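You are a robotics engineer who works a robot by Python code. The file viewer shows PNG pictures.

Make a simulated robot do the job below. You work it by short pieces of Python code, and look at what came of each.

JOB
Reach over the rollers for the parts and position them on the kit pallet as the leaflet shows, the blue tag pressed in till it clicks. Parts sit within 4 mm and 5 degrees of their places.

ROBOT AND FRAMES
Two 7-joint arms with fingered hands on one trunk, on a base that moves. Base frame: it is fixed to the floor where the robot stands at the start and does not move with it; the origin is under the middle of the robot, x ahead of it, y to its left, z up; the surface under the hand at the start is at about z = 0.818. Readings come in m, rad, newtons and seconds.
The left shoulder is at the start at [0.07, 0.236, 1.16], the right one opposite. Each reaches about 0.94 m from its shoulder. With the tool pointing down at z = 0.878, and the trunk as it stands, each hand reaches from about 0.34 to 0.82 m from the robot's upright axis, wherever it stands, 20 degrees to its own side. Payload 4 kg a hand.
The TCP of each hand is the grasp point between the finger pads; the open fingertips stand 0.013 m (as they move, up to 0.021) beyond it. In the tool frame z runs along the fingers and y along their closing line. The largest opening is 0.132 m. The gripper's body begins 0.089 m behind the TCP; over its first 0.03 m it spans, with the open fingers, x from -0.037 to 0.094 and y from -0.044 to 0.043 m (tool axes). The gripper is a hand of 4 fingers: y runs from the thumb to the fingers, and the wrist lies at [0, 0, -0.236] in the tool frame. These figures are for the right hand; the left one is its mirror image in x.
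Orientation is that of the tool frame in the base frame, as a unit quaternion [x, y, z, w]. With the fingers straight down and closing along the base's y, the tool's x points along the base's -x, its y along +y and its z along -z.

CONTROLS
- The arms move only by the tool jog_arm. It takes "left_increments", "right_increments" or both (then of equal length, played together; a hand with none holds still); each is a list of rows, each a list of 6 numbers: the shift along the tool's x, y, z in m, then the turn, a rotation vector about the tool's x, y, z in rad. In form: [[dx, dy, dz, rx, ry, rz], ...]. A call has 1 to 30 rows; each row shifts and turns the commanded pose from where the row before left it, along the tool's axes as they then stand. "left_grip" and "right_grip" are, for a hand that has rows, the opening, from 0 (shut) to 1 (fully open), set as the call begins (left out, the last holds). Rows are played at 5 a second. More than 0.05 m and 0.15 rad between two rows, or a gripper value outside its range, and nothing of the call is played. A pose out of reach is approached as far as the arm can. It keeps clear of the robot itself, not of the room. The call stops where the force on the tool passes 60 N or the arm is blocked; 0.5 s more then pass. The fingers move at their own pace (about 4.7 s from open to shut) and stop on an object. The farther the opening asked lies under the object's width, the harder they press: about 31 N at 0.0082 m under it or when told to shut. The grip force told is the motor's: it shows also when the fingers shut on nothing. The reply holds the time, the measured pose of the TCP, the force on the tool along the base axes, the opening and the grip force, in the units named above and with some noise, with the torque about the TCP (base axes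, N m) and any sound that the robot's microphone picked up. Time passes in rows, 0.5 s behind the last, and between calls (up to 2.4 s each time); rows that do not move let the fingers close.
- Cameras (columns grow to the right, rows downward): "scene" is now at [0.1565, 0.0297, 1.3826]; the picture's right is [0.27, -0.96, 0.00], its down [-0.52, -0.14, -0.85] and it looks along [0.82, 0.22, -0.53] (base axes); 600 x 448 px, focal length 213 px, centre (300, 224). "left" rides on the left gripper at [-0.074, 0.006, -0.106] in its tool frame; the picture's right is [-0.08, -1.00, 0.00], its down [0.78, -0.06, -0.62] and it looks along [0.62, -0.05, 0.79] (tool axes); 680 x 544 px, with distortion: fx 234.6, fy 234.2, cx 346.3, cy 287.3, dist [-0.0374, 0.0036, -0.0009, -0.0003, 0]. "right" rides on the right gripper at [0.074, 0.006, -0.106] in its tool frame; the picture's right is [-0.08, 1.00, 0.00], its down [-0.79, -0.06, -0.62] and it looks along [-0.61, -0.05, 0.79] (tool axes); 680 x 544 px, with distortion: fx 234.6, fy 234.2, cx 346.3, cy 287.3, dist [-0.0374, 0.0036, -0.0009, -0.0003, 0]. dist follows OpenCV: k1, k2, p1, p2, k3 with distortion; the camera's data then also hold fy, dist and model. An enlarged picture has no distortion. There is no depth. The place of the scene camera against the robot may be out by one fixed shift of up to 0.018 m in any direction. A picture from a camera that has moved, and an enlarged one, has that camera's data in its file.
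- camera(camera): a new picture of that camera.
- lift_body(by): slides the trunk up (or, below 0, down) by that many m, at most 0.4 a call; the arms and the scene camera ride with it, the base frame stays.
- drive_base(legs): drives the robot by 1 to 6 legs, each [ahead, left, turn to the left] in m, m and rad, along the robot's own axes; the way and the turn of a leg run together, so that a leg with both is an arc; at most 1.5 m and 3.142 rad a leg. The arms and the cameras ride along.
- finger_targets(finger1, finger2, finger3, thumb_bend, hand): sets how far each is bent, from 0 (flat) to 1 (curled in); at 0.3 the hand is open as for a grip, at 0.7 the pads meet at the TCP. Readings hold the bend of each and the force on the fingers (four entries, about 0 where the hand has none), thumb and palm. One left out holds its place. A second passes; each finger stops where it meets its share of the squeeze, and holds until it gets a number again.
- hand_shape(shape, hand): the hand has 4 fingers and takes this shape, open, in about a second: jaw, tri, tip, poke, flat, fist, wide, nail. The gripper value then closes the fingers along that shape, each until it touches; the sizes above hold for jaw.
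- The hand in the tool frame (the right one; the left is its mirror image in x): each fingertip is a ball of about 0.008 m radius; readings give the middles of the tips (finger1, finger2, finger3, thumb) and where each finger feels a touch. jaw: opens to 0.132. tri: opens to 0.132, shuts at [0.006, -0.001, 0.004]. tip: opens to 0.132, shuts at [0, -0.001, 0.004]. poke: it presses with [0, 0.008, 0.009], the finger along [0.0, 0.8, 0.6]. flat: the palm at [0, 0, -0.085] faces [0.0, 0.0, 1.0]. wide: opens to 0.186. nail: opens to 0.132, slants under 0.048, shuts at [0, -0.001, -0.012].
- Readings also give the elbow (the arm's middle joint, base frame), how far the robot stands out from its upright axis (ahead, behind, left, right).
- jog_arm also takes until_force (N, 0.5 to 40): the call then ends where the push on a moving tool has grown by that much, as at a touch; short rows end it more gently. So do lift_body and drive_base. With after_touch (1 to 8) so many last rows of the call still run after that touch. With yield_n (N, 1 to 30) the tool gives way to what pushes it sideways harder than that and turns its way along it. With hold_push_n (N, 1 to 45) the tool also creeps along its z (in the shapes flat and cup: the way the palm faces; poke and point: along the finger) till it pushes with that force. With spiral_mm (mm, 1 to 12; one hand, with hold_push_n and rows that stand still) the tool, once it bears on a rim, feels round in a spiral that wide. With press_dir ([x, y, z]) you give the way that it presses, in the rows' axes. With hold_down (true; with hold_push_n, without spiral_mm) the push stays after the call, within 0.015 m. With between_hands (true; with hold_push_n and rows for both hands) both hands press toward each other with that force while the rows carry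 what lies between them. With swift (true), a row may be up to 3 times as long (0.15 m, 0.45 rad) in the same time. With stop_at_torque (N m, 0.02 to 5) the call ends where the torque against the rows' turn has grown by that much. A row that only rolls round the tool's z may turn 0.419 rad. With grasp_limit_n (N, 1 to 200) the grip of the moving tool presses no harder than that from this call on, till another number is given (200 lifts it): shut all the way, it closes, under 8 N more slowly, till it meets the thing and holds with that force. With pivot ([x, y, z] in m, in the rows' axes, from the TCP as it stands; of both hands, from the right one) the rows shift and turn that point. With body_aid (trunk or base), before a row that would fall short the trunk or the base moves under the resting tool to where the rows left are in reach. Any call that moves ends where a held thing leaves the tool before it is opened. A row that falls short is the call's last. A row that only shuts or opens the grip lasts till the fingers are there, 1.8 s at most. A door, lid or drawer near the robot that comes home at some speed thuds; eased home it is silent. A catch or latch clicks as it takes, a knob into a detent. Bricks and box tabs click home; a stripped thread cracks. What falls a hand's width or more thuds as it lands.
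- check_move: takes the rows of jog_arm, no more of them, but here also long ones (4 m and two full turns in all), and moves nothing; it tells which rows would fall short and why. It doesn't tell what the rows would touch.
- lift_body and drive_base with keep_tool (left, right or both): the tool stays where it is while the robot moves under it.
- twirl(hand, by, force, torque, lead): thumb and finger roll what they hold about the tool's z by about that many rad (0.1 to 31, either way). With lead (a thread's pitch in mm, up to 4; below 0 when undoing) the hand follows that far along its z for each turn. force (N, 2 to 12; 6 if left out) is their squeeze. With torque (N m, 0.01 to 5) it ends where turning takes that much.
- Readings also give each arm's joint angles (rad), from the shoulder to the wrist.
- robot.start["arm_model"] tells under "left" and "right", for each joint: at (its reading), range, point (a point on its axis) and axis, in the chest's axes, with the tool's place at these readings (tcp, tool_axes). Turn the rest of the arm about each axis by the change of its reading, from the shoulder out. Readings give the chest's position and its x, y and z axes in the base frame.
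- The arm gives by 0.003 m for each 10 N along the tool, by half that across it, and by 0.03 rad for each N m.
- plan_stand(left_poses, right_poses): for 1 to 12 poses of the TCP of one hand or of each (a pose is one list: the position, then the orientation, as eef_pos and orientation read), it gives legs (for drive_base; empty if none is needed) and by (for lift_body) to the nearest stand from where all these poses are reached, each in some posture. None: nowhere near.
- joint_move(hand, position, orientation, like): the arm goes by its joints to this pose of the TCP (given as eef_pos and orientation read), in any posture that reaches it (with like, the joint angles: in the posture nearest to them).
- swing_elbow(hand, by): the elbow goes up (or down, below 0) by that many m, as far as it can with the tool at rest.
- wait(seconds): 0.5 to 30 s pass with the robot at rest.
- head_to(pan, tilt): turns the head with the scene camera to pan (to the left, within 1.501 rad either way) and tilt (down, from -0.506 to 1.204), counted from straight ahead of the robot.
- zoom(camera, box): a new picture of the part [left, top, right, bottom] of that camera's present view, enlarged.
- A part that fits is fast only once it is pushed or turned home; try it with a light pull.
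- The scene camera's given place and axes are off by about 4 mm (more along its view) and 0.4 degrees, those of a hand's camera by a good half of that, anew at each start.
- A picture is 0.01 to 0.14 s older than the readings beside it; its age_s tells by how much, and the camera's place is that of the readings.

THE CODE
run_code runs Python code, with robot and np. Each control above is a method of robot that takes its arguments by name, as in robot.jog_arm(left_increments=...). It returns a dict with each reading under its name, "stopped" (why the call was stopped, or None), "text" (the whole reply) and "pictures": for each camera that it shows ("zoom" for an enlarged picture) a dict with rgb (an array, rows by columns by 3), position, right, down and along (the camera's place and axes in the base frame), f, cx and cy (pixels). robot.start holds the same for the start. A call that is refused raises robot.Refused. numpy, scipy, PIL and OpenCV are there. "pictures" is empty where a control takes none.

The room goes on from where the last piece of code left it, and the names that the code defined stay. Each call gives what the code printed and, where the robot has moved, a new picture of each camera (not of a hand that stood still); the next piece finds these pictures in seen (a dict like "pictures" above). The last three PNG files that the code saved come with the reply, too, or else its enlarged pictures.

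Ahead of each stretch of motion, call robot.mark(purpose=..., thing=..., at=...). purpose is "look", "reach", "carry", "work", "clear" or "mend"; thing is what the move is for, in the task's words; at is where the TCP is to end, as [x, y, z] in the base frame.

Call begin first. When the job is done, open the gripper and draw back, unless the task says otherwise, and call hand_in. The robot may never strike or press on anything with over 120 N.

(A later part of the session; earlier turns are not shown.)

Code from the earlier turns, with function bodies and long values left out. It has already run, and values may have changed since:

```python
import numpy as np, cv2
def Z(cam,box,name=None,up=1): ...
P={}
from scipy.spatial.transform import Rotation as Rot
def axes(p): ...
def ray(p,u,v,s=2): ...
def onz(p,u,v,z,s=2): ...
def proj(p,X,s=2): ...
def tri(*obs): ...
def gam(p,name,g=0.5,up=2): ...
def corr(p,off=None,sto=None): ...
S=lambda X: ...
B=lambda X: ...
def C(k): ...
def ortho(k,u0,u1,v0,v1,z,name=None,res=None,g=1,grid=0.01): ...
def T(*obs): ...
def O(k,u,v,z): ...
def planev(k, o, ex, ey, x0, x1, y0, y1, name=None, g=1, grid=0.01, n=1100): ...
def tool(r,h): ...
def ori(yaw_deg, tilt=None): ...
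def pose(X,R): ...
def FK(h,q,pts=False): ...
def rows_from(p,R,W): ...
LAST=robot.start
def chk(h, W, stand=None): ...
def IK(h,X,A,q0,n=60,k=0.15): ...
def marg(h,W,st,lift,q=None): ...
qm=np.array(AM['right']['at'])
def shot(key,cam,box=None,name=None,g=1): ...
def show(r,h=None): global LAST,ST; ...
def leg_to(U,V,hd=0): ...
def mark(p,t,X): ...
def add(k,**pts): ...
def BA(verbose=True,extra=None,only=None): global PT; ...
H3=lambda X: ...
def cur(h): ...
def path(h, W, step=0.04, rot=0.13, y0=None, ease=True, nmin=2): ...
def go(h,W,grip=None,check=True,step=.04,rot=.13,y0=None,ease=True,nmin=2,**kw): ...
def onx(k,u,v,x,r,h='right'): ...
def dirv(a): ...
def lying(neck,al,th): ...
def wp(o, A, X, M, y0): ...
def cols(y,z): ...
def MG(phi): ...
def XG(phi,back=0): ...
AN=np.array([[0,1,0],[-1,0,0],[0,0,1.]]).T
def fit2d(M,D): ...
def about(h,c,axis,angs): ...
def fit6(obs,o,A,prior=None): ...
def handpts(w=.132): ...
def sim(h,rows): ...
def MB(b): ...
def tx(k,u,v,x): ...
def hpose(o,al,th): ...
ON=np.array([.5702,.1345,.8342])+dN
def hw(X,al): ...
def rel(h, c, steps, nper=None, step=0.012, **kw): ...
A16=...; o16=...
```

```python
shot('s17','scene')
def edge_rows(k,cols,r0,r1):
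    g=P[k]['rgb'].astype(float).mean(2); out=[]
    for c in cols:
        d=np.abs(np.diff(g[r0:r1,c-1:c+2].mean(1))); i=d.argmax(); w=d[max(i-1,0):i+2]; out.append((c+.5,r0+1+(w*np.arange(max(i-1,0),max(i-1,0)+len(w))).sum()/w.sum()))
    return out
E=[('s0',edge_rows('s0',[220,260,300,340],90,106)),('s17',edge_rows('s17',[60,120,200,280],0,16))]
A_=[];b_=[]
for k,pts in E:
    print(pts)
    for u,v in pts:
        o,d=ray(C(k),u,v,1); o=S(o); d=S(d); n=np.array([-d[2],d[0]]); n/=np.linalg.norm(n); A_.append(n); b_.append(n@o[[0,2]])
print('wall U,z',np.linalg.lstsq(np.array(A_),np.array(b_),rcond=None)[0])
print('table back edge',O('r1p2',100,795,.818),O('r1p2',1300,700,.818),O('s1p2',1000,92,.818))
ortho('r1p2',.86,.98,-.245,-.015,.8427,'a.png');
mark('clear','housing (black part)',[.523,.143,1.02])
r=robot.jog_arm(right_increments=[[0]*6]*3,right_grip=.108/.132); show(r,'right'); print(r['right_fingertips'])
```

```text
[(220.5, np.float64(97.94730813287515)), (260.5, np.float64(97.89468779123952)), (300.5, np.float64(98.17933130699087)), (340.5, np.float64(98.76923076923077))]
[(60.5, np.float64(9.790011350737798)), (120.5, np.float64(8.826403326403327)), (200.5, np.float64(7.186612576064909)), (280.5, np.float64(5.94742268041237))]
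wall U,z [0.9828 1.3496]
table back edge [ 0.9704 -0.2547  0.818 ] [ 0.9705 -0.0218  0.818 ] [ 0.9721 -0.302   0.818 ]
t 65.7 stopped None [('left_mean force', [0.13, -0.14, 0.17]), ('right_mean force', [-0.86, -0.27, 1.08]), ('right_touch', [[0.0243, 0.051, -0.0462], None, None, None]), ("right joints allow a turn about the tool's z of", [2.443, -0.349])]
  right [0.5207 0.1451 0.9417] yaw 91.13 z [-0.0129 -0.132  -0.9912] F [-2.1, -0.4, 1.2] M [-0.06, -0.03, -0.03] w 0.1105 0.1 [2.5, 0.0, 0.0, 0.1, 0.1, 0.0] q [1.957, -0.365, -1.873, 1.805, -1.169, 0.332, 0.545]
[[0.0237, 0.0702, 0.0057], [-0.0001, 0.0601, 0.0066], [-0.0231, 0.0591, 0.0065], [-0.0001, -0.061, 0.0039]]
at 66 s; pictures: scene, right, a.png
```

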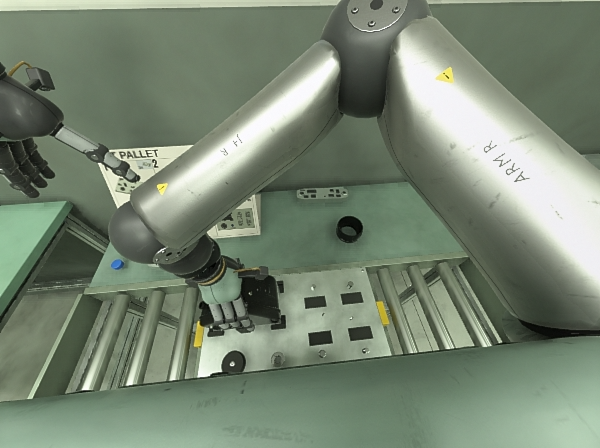

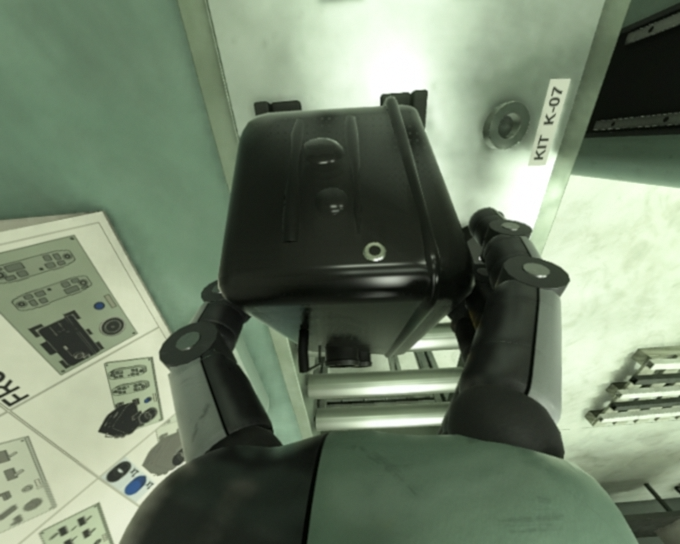

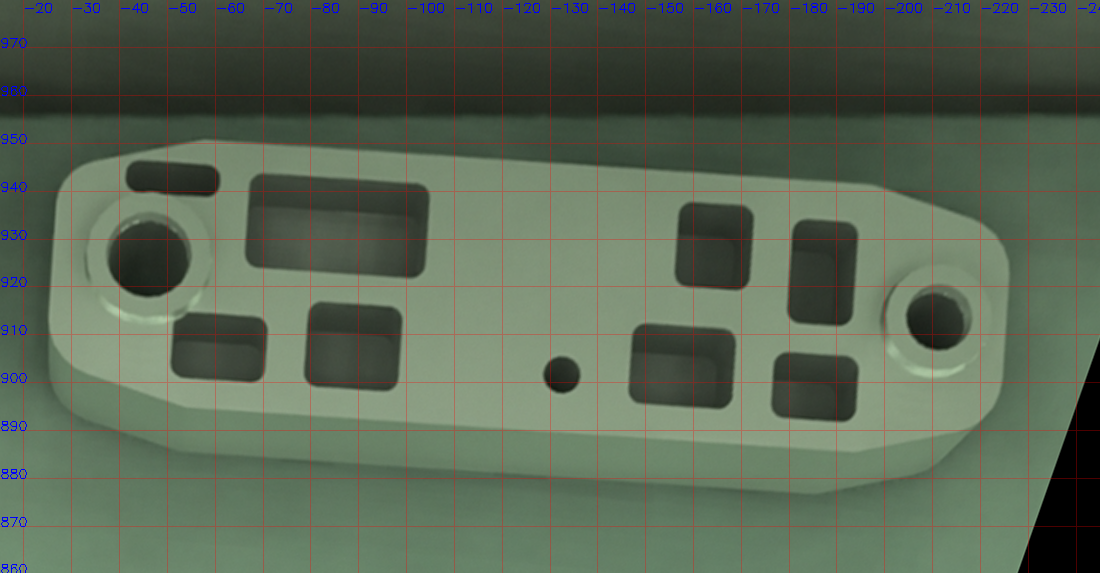

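```python
rel('right',cur('right')[0],[([-.0012,0,.003],[0,0,0]),([-.0012,.002,.02],[0,0,0]),([-.001,.004,.075],[0,0,0])],nper=[1,2,3])
G2=np.array([.8925,-.1245,.8355]); Y2=86.2
mark('reach','far plate',G2)
W=[([.60,.05,1.03],90),([.80,-.09,.97],87),(G2+[-.003,0,.04],Y2)]
print(chk('right',W+[(G2,Y2)])['text'])
go('right',W,grip=.112/.132)
shot('r18','right',[190,20,520,330],'a.png')
shot('s18z','scene',[178,265,298,355],'b.png',.5)
shot('l18h','left',[380,190,520,302],'c.png',.5)
```

```text
t 67.6 stopped None [("right joints allow a turn about the tool's z of", [2.443, -0.698])]
  right [0.5214 0.1483 1.0173] yaw 91.23 z [-0.0112 -0.1309 -0.9913] F [-0.1, 0.7, -0.2] M [0.0, 0.04, -0.04] w 0.1084 0.0 [0.0, 0.0, 0.0, 0.0, 0.0, 0.0] q [2.108, -0.316, -1.744, 1.82, -1.216, 0.487, 0.536]
every row is in reach
right fingertips at the last pose, as now bent (base frame): [[0.836, 0.072, 0.831], [0.832, 0.095, 0.831], [0.828, 0.117, 0.831], [0.955, 0.118, 0.832]]
rows 15
every row is in reach
t 71.2 stopped None [("right joints allow a turn about the tool's z of", [4.014, -2.618])]
  right [ 0.8886 -0.1233  0.8773] yaw 86.26 z [-0.0009 -0.0056 -1.    ] F [-0.1, -0.2, -0.5] M [0.02, -0.01, -0.04] w 0.1114 0.0 [0.1, 0.0, 0.0, 0.1, 0.0, 0.0] q [1.674, 0.124, -2.204, 0.932, -1.112, 0.435, -0.641]
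at 71 s; pictures: scene, right, a.png, b.png, c.png
```

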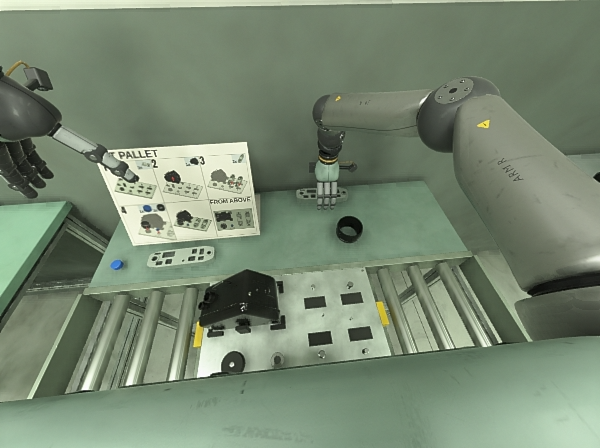

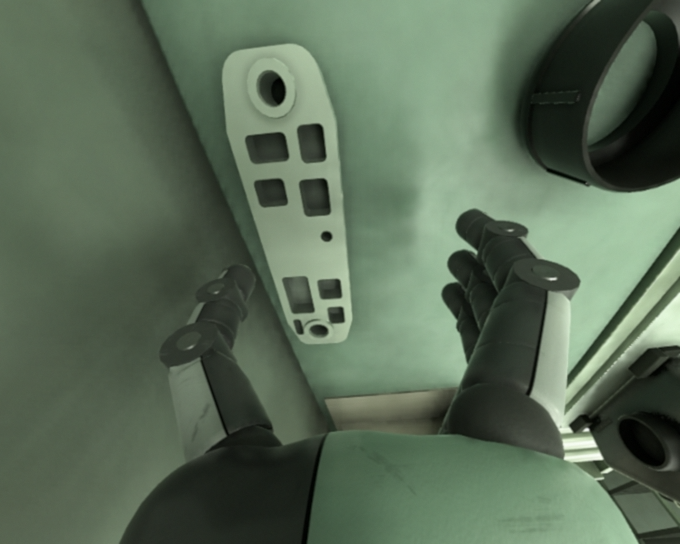

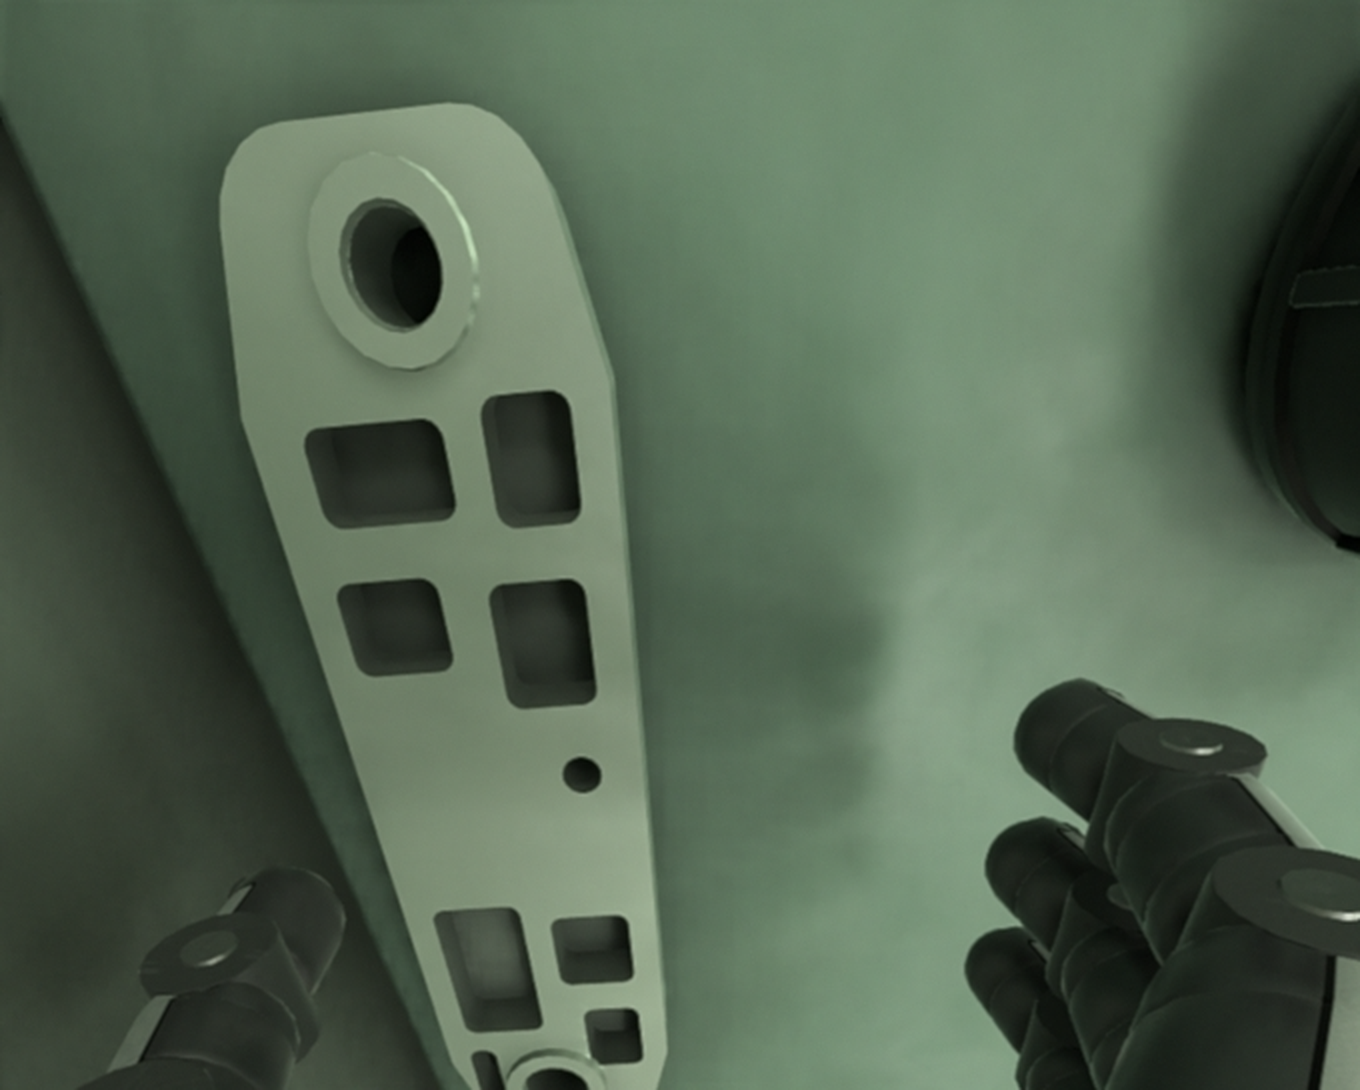

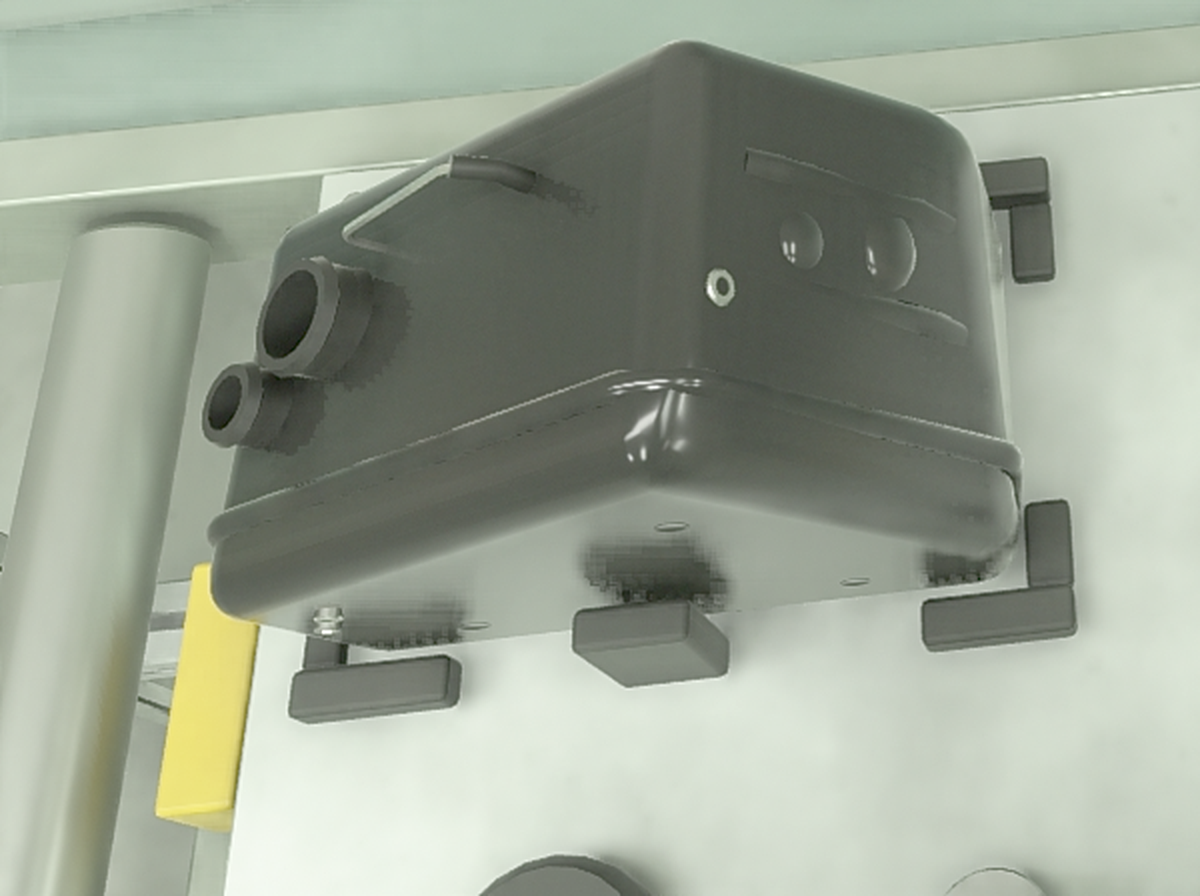

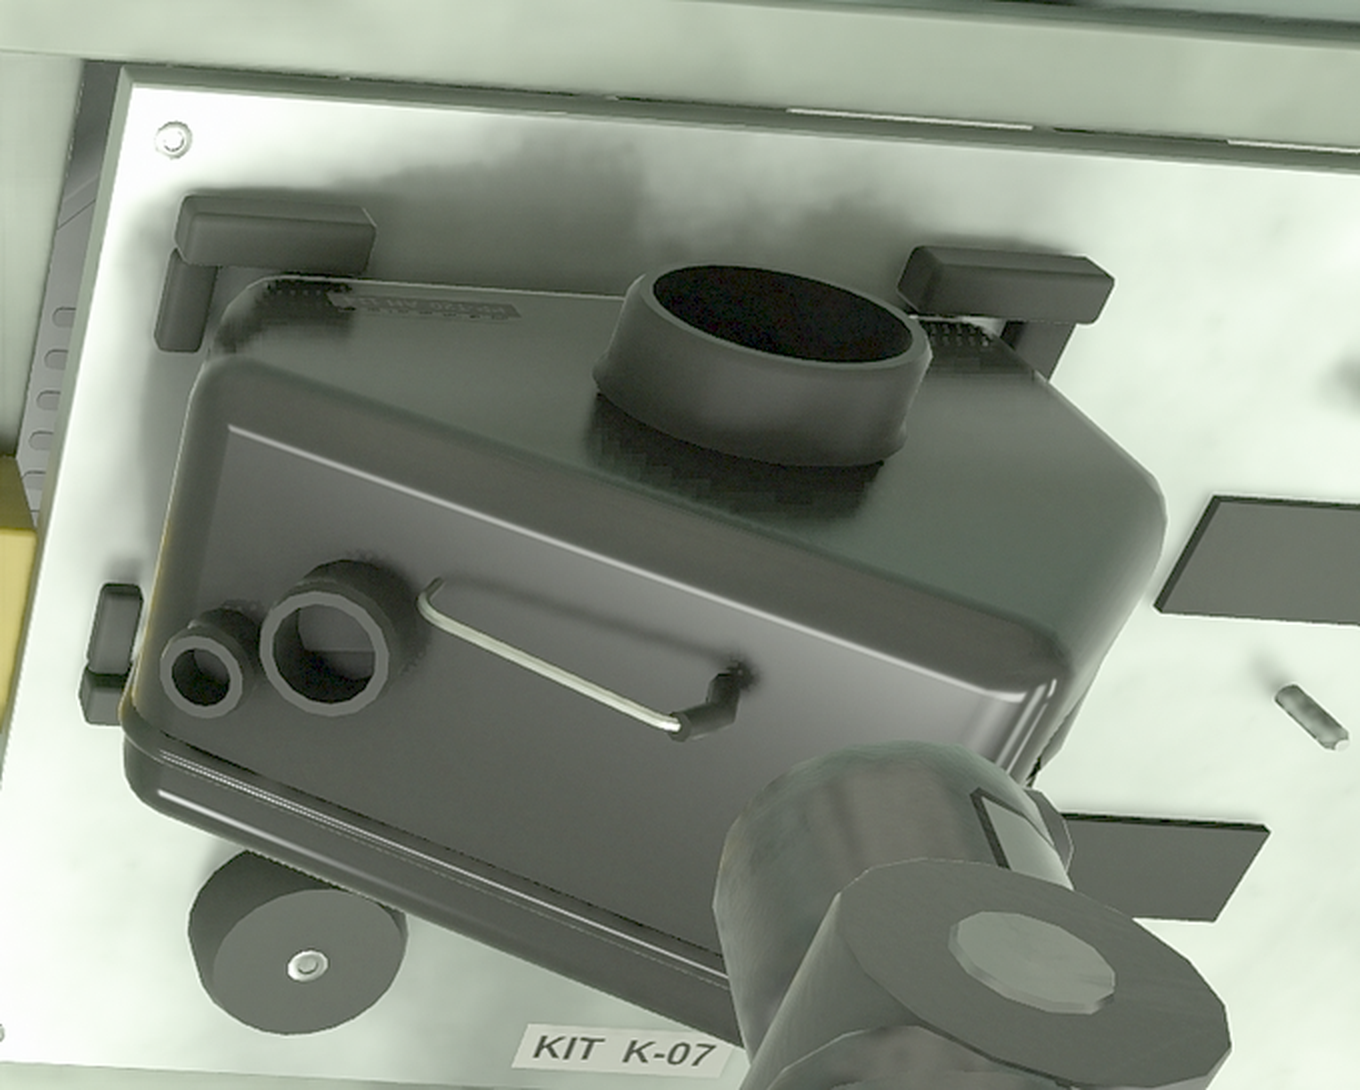

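```python
o18,A18=fit6([('s18z','eye',720,287),('s18z','rib',746,160),('s18z','rib0',955,221),('s18z','noz',289,316),('s18z','pipe',451,167),('l18h','noz',324,653),('l18h','pipe',679,725)],ON,AN)
print(o18+A18@[.02,.05,.07]-ON-AN@[.02,.05,.07],np.degrees(Rot.from_matrix(A18@AN.T).as_rotvec()))
print('far edge',O('r18',243,420,.8427),O('r18',380,840,.8427),'near',O('r18',610,380,.8427),O('r18',647,830,.8427))
print('sm',O('r18',391,265,.8453),S(PT['P2sm']),'mid',O('r18',582,775,.8427),S(PT['P2mid']),'table edge',O('r18',200,560,.818))
print(LAST['right_fingertips'])
add('r18',P2sm=(391,265),P2mid=(582,775))
shot('r18ring','right',[510,0,680,200]);
```

```text
res [ 2.7 -0.5  1.2 -1.5 -1.5  2.   5.1 -5.   0.  -2.1 -0.8  2.9 -6.   1.8]
[ 0.0009 -0.0008 -0.004 ] [ 0.4993 -0.4935  0.2724]
far edge [ 0.9417 -0.1975  0.8427] [ 0.9466 -0.1249  0.8427] near [ 0.886  -0.1945  0.8427] [ 0.8913 -0.1193  0.8427]
sm [ 0.9129 -0.2111  0.8453] [ 0.9122 -0.2104  0.8451] mid [ 0.9022 -0.1333  0.8427] [ 0.9015 -0.1326  0.8426] table edge [ 0.9711 -0.1772  0.818 ]
[[0.0224, 0.0642, 0.0051], [-0.0003, 0.0643, 0.0046], [-0.0227, 0.0641, 0.0048], [0.0, -0.0663, 0.0037]]
at 71 s; pictures: 166_zoom.png
```

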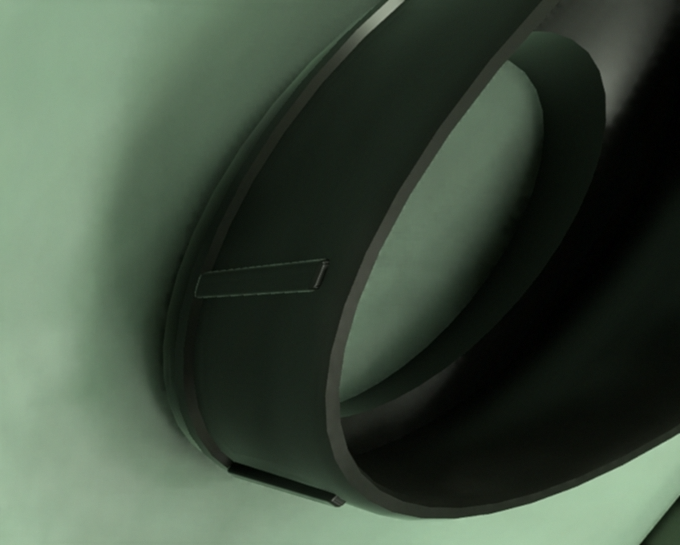

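```python
G2=np.array([.893,-.1245,.837])
go('right',[(G2+[0,0,.022],Y2),(G2,Y2)],step=.012)
r=robot.jog_arm(right_increments=[[0]*6]*5,right_grip=.047/.132); show(r,'right'); print(r['right_fingertips'])
shot('r19','right',[150,0,590,400],'a.png')
```

```text
rows 5
every row is in reach
t 72.8 stopped None [("right joints allow a turn about the tool's z of", [4.189, -2.618])]
  right [ 0.8934 -0.1251  0.8347] yaw 86.51 z [ 0.  0. -1.] F [-0.1, 0.0, -0.3] M [-0.01, 0.01, -0.01] w 0.1114 0.0 [0.0, 0.0, 0.1, 0.0, 0.0, 0.1] q [1.588, 0.094, -2.232, 0.834, -1.056, 0.436, -0.665]
t 75.8 stopped None [('left_mean force', [0.03, 0.04, -0.16]), ('right_mean force', [-0.23, -0.12, -0.09]), ('right_touch', [[0.0235, 0.021, 0.0046], [0.0005, 0.0206, 0.0046], [-0.023, 0.0213, 0.0042], [-0.0001, -0.0352, 0.0041]]), ("right joints allow a turn about the tool's z of", [4.189, -2.618])]
  right [ 0.8925 -0.126   0.836 ] yaw 86.42 z [-0.0044 -0.0007 -1.    ] F [-1.0, 0.1, 0.5] M [-0.04, 0.15, -0.02] w 0.0505 14.7 [5.0, 5.2, 4.8, 0.1, 13.5, 0.0] q [1.588, 0.091, -2.236, 0.829, -1.058, 0.445, -0.668]
[[0.023, 0.027, 0.0047], [-0.0001, 0.0264, 0.0052], [-0.0226, 0.027, 0.0046], [-0.0002, -0.042, 0.0039]]
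at 76 s; pictures: scene, right, a.png
```

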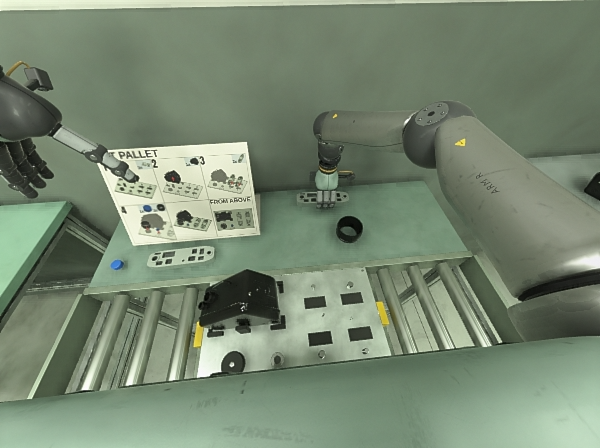

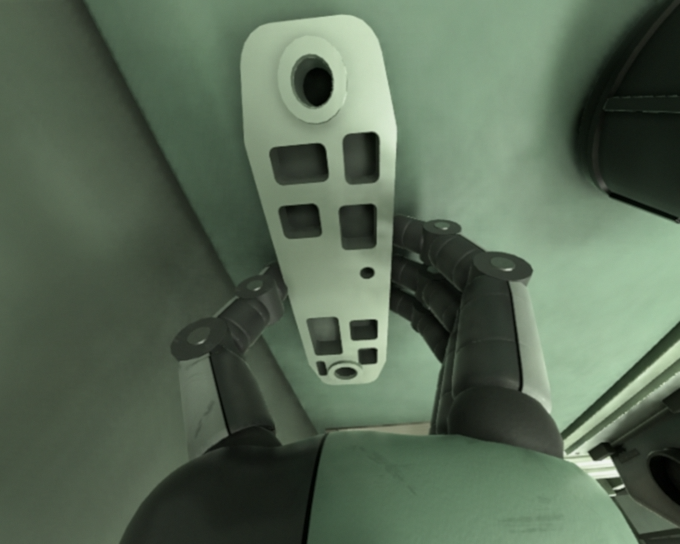

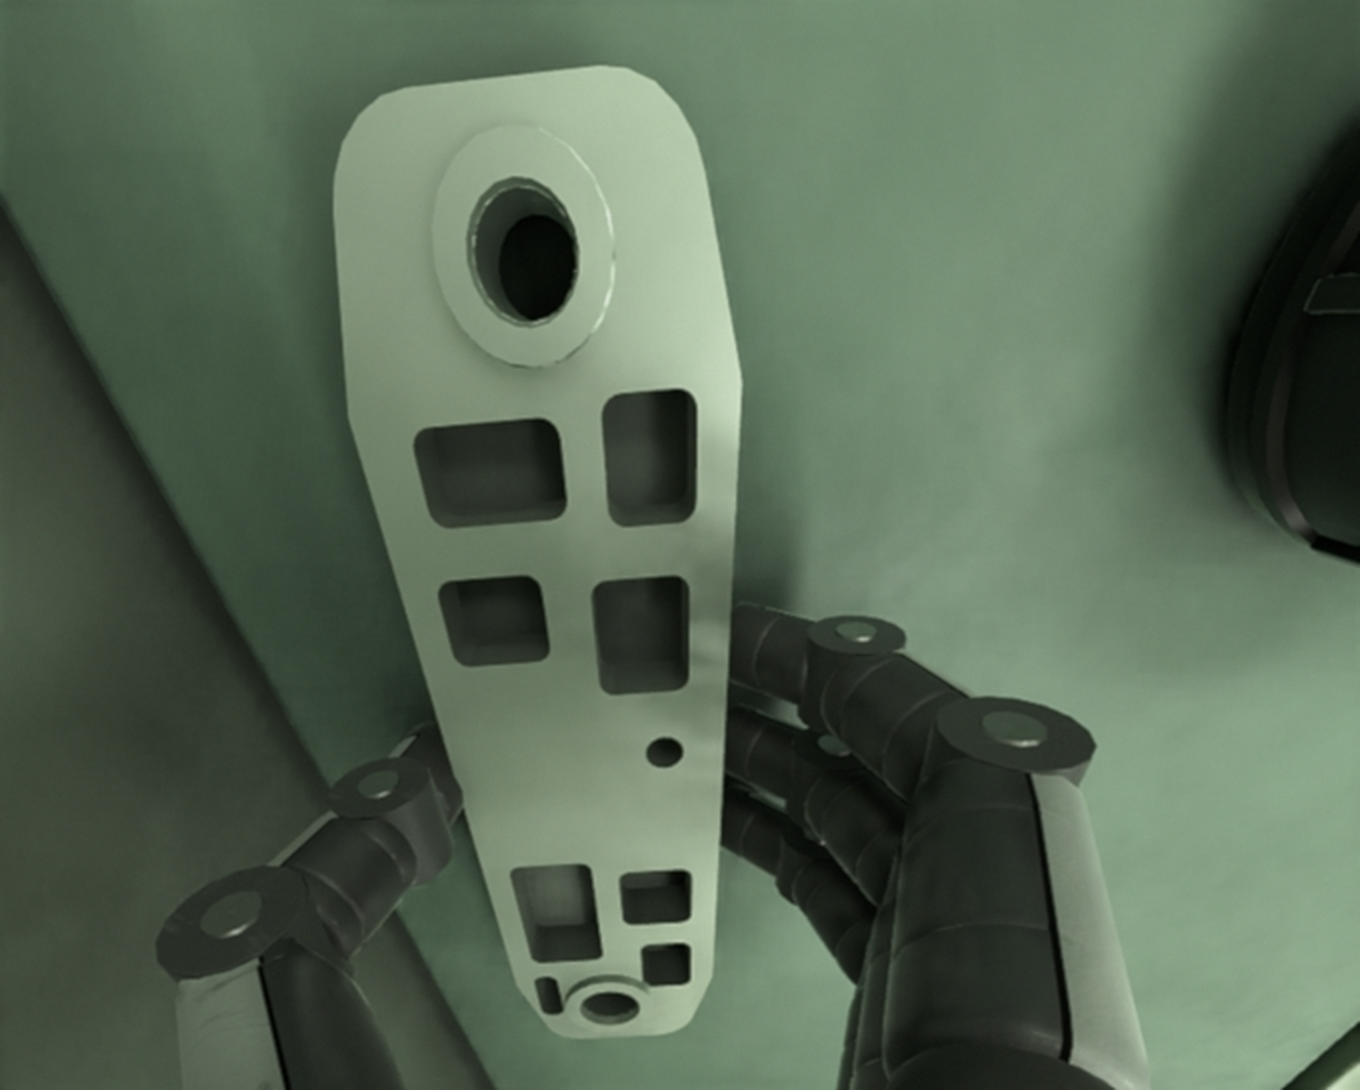

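```python
GR2=LAST
mark('carry','far plate',[.468,-.143,.854])
r=robot.jog_arm(right_increments=[[0]*6]*3+[[0,.001,-.003,0,0,0],[0,.001,-.005,0,0,0],[0,.002,-.007,0,0,0]]+[[0]*6]*2,right_grip=.043/.132); show(r,'right'); print(r['right_fingertips'])
shot('r20','right',[150,0,590,400],'a.png')
W2r=[([.468,-.143,.92],0),([.468,-.143,.854],0),([.742,-.189,.93],20),([.742,-.189,.85],20),([.392,.177,.95],0),([.392,.177,.865],0)]
W2l=[([.70,.358,.93],92),([.70,.358,.835],92),([.6,.2,1.03],130),([.473,-.036,.95],182),([.473,-.036,.85],182),([.692,.556,.92],180),([.692,.556,.835],180),([.39,.072,.95],180),([.39,.072,.85],180)]
for st in [(.07,.07,0),(.06,.07,0),(.05,.07,0)]:
    print(st,marg('right',W2r,st,.11),'|',marg('left',W2l,st,.11,qm))
```

```text
t 77.9 stopped None [('left_mean force', [0.14, 0.19, -0.3]), ('right_mean force', [0.06, 0.25, -4.09]), ('right_touch', [[0.0229, 0.0212, 0.0043], [0.0005, 0.0209, 0.0045], [-0.0232, 0.0205, 0.0048], [-0.0003, -0.0355, 0.004]]), ("right joints allow a turn about the tool's z of", [4.014, -2.618])]
  right [ 0.8895 -0.1248  0.8516] yaw 86.35 z [-0.0016 -0.0012 -1.    ] F [0.1, -0.6, -3.6] M [-0.03, 0.08, -0.01] w 0.0494 24.9 [8.0, 8.5, 7.7, 0.0, 24.1, 0.0] q [1.625, 0.119, -2.21, 0.895, -1.079, 0.421, -0.651]
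[[0.0234, 0.0265, 0.006], [-0.0002, 0.0259, 0.0048], [-0.0224, 0.0264, 0.0053], [-0.0002, -0.042, 0.0039]]
(0.07, 0.07, 0) 0.21/5 0.23/5 0.18/5 0.22/5 0.23/2 0.21/2 | 0.20/5 0.25/5 0.24/5 0.28/2 0.26/2 0.15/5 0.22/5 0.27/4 0.30/5
(0.06, 0.07, 0) 0.21/5 0.23/5 0.17/5 0.21/5 0.24/2 0.22/2 | 0.20/5 0.25/5 0.24/5 0.28/2 0.26/2 0.14/5 0.22/5 0.29/4 0.30/5
(0.05, 0.07, 0) 0.21/5 0.24/5 0.17/5 0.22/5 0.24/2 0.22/2 | 0.19/5 0.24/5 0.24/5 0.28/2 0.26/2 0.14/5 0.26/5 0.32/4 0.30/5
at 78 s; pictures: scene, right, a.png
```

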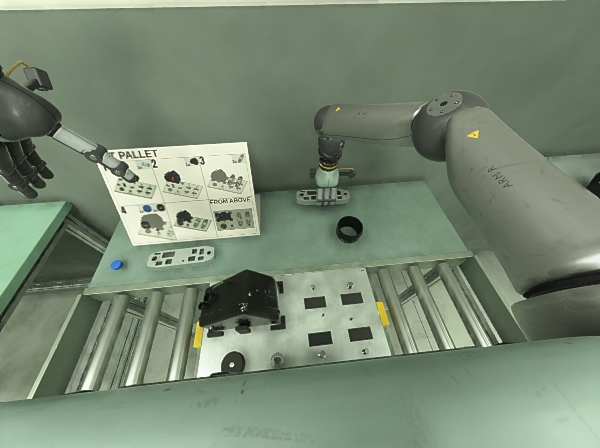

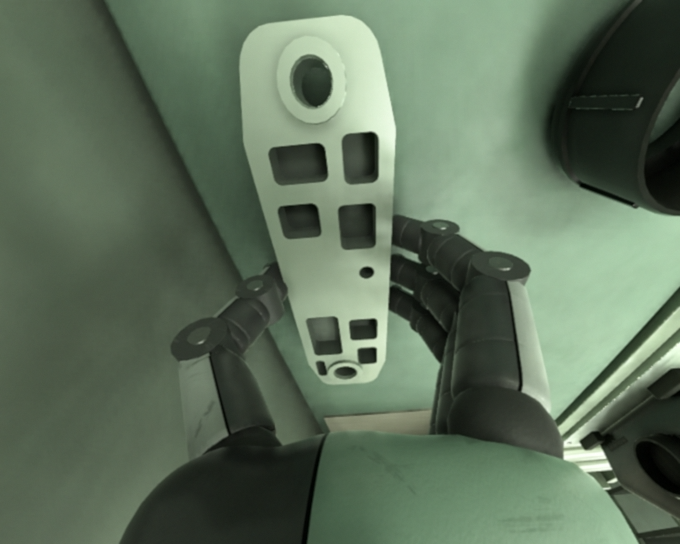

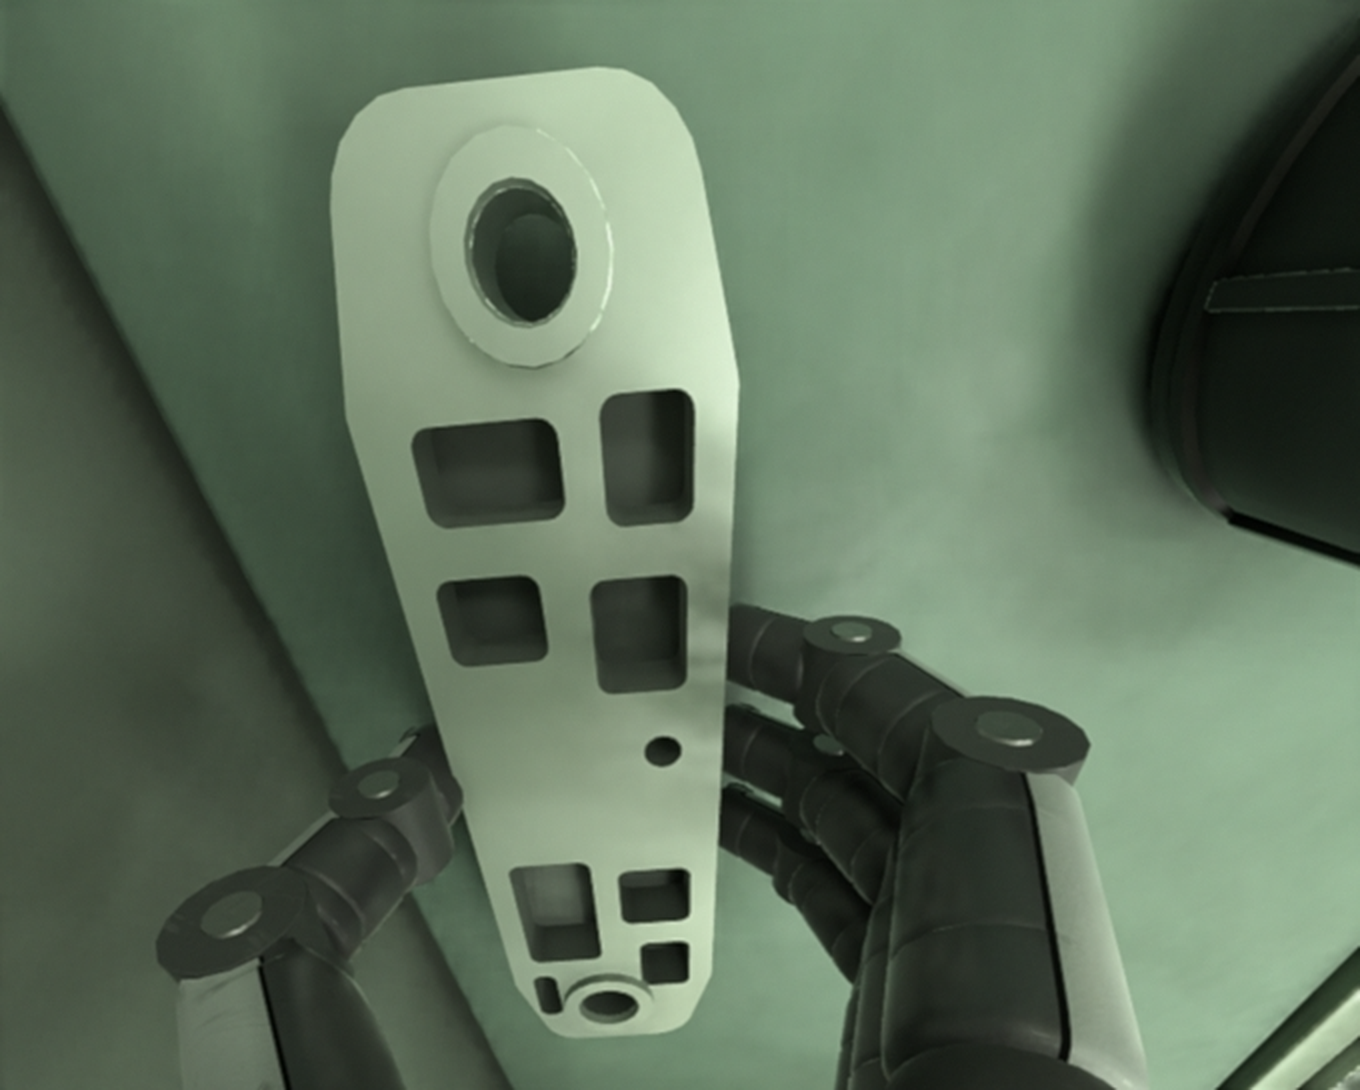

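```python
def intool(X,r,h): p,R=tool(r,h); return R.inv().apply(B(X)-p)
HT={'sm':intool(O('r19',523,251,.8453),GR2,'right'),'big':intool(O('r19',609,1006,.8453),GR2,'right'),'mid':intool(O('r19',664,751,.8427),GR2,'right')}; print(HT)
def place(HT,names):
    M=[[-HT[k][0],HT[k][1]] for k in('sm','big','mid')]; D=[S(PT[n])[:2] for n in names]
    return fit2d(M,D)
yB,tB,e=place(HT,('Bnear','Bfar','Bmid')); print(yB,tB,e)
x,y,a=LAST['robot x, y, heading']; dS=np.array([.06,.07,0])-S([x,y,0]); print(dS)
go('right',[([.865,-.128,.895],82),([.80,-.145,.913],62),(np.r_[tB,.91]-dS,yB-.7)],step=.03,rot=.11)
show(robot.drive_base(legs=[leg_to(.06,.07)]))
print(LAST['robot x, y, heading'])
shot('r21','right',[150,0,590,400],'a.png')
shot('s21','scene',[270,200,420,312],'b.png')
```

```text
{'sm': array([ 0.0836, -0.005 , -0.0092]), 'big': array([-0.0814, -0.0081, -0.0094]), 'mid': array([ 0.0062,  0.0104, -0.0066])}
0.4778539750605981 [ 0.4685 -0.1377] [[-0.1475  0.0268]
 [-0.0064  0.052 ]
 [ 0.1539 -0.0788]]
[-0.1572  0.0546  0.    ]
rows 17
every row is in reach
t 82.2 stopped None [('right_touch', [[0.0229, 0.0209, 0.0044], [0.0002, 0.0211, 0.0045], [-0.0228, 0.0205, 0.0048], [0.0009, -0.0357, 0.0038]]), ("right joints allow a turn about the tool's z of", [1.571, -4.363])]
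  right [ 0.6217 -0.1938  0.9067] yaw -0.29 z [ 0.0022  0.0017 -1.    ] F [0.4, 0.2, -3.6] M [0.01, -0.02, -0.02] w 0.0494 24.2 [7.8, 9.0, 7.4, 0.1, 24.3, 0.0] q [1.792, 0.801, -2.023, 2.225, -1.241, -0.056, 1.375]
t 84.3 stopped None [('right_touch', [[0.0231, 0.0209, 0.0046], [-0.0002, 0.0213, 0.0052], [-0.0229, 0.0202, 0.0052], [0.0001, -0.0344, 0.0042]])]
  left [0.5038 0.4204 1.1968] yaw 0.16 z [-0.0025 -0.0037 -1.    ] F [0.5, 0.0, 0.9] M [-0.04, 0.03, -0.01] w 0.1317 0.0 [0.1, 0.1, 0.0, 0.0, 0.0, 0.1] q [-0.183, 2.478, 0.377, 1.997, -1.162, 0.815, -2.267]
  right [ 0.4699 -0.1325  0.9084] yaw 0.40 z [ 0.0005  0.004  -1.    ] F [0.4, -0.6, -4.4] M [0.01, 0.0, 0.03] w 0.0497 25.8 [8.2, 9.7, 8.3, 0.0, 26.2, 0.1] q [1.792, 0.801, -2.023, 2.224, -1.241, -0.058, 1.374]
[0.0436, 0.0912, 0.262]
at 84 s; pictures: scene, right, left, a.png, b.png
```

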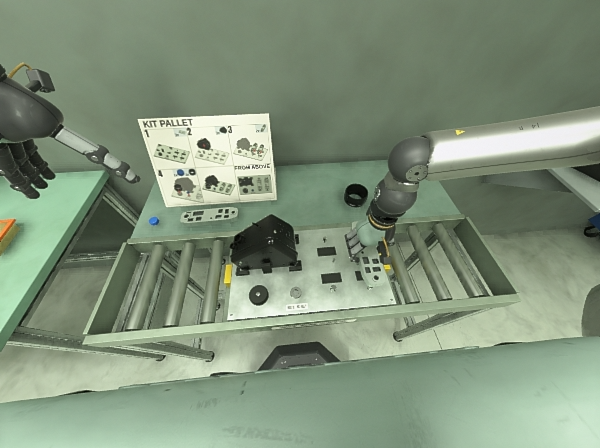

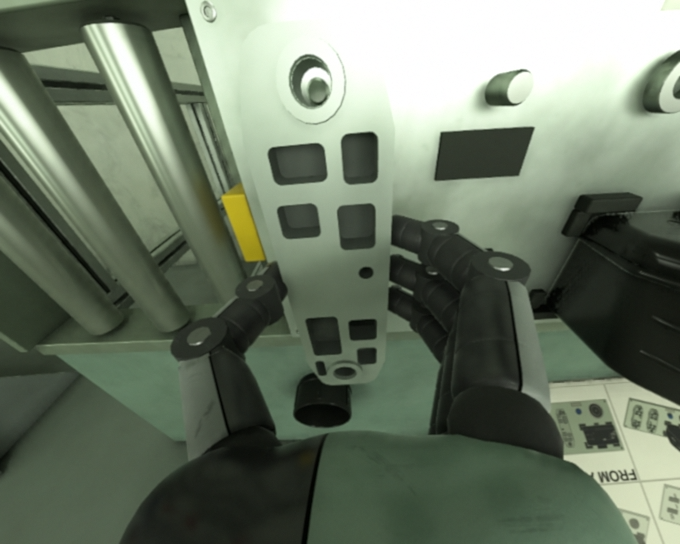

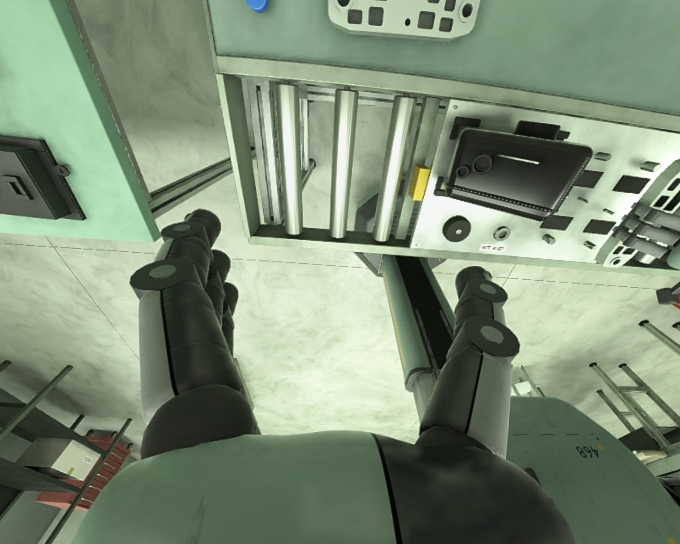

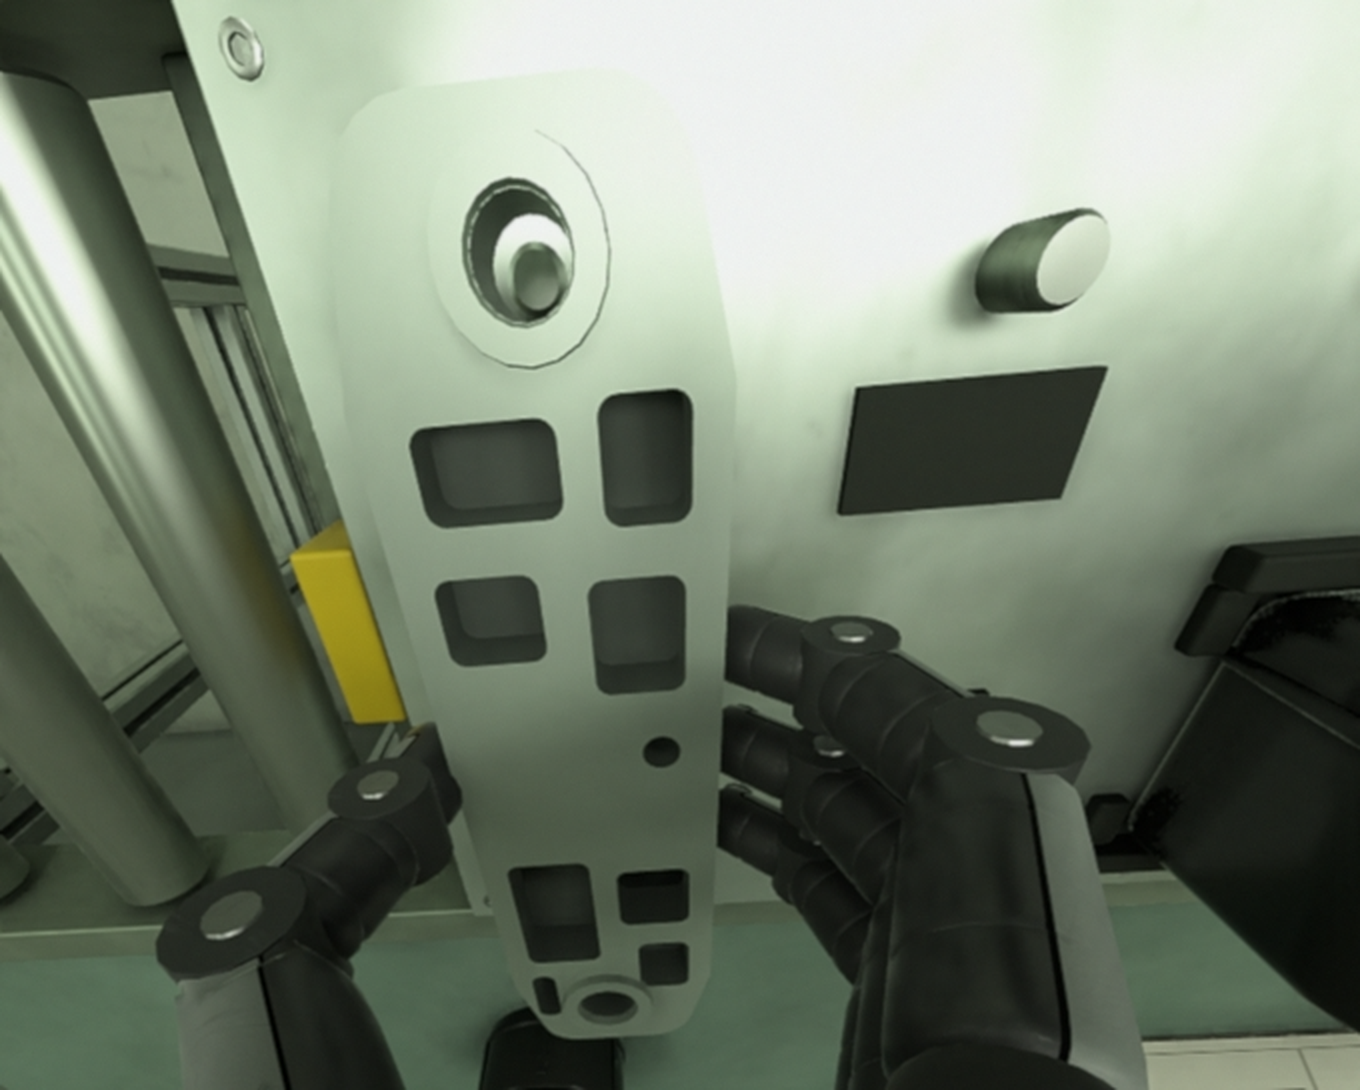

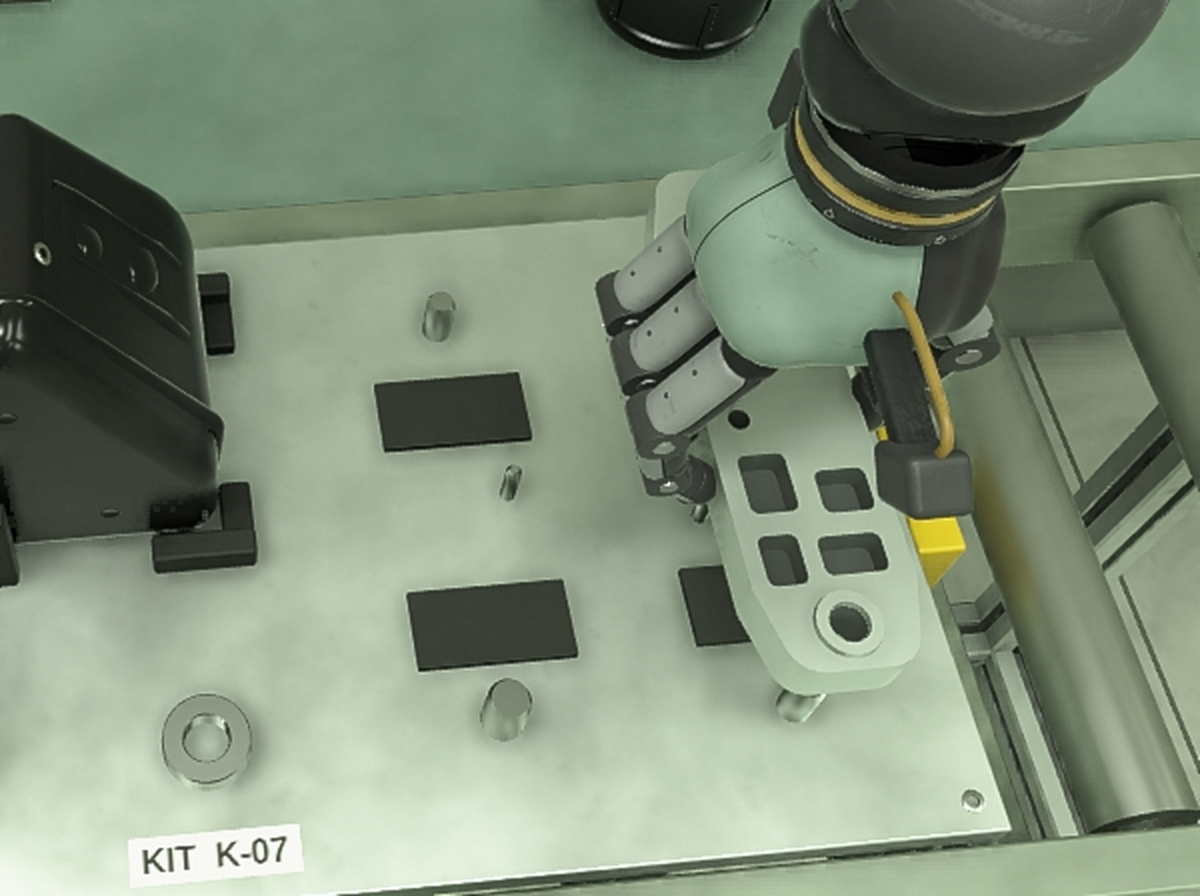

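```python
add('r21',Bnear=(537,279),Anear=(1073,260),sNR=(241,48),p4=(840,513),Hsm=(518,252),Hmid=(661,752))
add('s21',Afar=(441,301),Anear=(511,697),Amid=(515,468),sNR=(973,800),sock=(206,737),p2=(519,373),p4=(563,579),p5=(375,384),lab1=(299,824),Hsm=(850,622),Hmid=(739,419))
BA(only=['Bnear','Bmid','Bfar','Hsm','Hmid'])
def tz(k,u,v,z,h,r=None):
    p,R=tool(r or LAST,h); o,d=ray(C(k),u,v); o=R.inv().apply(o-p); d=R.inv().apply(d); return o+d*(z-o[2])/d[2]
HT={'sm':tz('r21',518,252,-.0092,'right'),'big':tz('r21',607,1005,-.0092,'right'),'mid':tz('r21',661,752,-.0066,'right')}; print(HT)
yB,tB,e=place(HT,('Bnear','Bfar','Bmid')); print(yB,tB,e)
shot('r21z','right',[265,40,365,120],'a.png')
shot('l21z','left',[570,140,680,280],'b.png')
```

```text
cost 59.600704348535025 n 261
scene [-12.4646   6.9287   0.7116  -2.09     0.1659  -5.001 ]
left [ 0.4332 -0.3141 -1.5565  1.7139 -0.4855 -0.8939]
right [-2.3408 -1.3672 -0.9781  0.0215 -0.6311  4.3191]
('left', 0) [ 0.22  0.1   0.24 -0.59  1.14 -0.95]
('left', 3) [ 0.14 -0.35 -0.25  2.37  0.12  0.6 ]
('left', 22) [-0.37  0.21 -0.02 -1.05 -1.37  0.22]
('right', 0) [-0.11  0.08 -0.59 -0.51  1.03 -0.18]
('right', 3) [ 0.07 -0.25 -0.03  1.74 -0.26  0.45]
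('right', 4) [-0.12 -0.32 -0.09  0.44 -0.15 -0.07]
('right', 7) [ 0.03  0.4   0.24 -1.41 -0.31  0.34]
('right', 22) [-0.16 -0.16  0.01  0.35 -0.12 -0.73]
('right', 27) [ 0.11 -0.06  0.12  0.03  0.16  0.06]
('right', 32) [ 0.08  0.28  0.22 -0.51 -0.34  0.48]
('scene', 0) [-0.39 -0.01 -1.13 -0.06 -0.18 -0.38]
('scene', 3) [-0.35  0.15  0.3  -0.08  0.24 -0.33]
('scene', 7) [ 0.02  0.18  1.43  0.07 -0.02  0.19]
('scene', 22) [-0.02 -0.09 -0.68 -0.05  0.19  0.37]
('scene', 32) [-0.07  0.27  0.14  0.05 -0.23  0.01]
Bnear [ 0.385  -0.1434  0.8564]
Bmid [ 0.462  -0.1273  0.8562]
Bfar [ 0.5499 -0.1453  0.8565]
Hsm [ 0.3852 -0.14    0.9158]
Hmid [ 0.4629 -0.1241  0.9133]
{'sm': array([ 0.0847, -0.0068, -0.0092]), 'big': array([-0.0779, -0.0101, -0.0092]), 'mid': array([ 0.0081,  0.0083, -0.0066])}
0.5175791421319792 [ 0.4706 -0.1358] [[ 0.9885  0.0724]
 [-1.3549  0.1601]
 [ 0.3664 -0.2325]]
at 84 s; pictures: a.png, b.png
```

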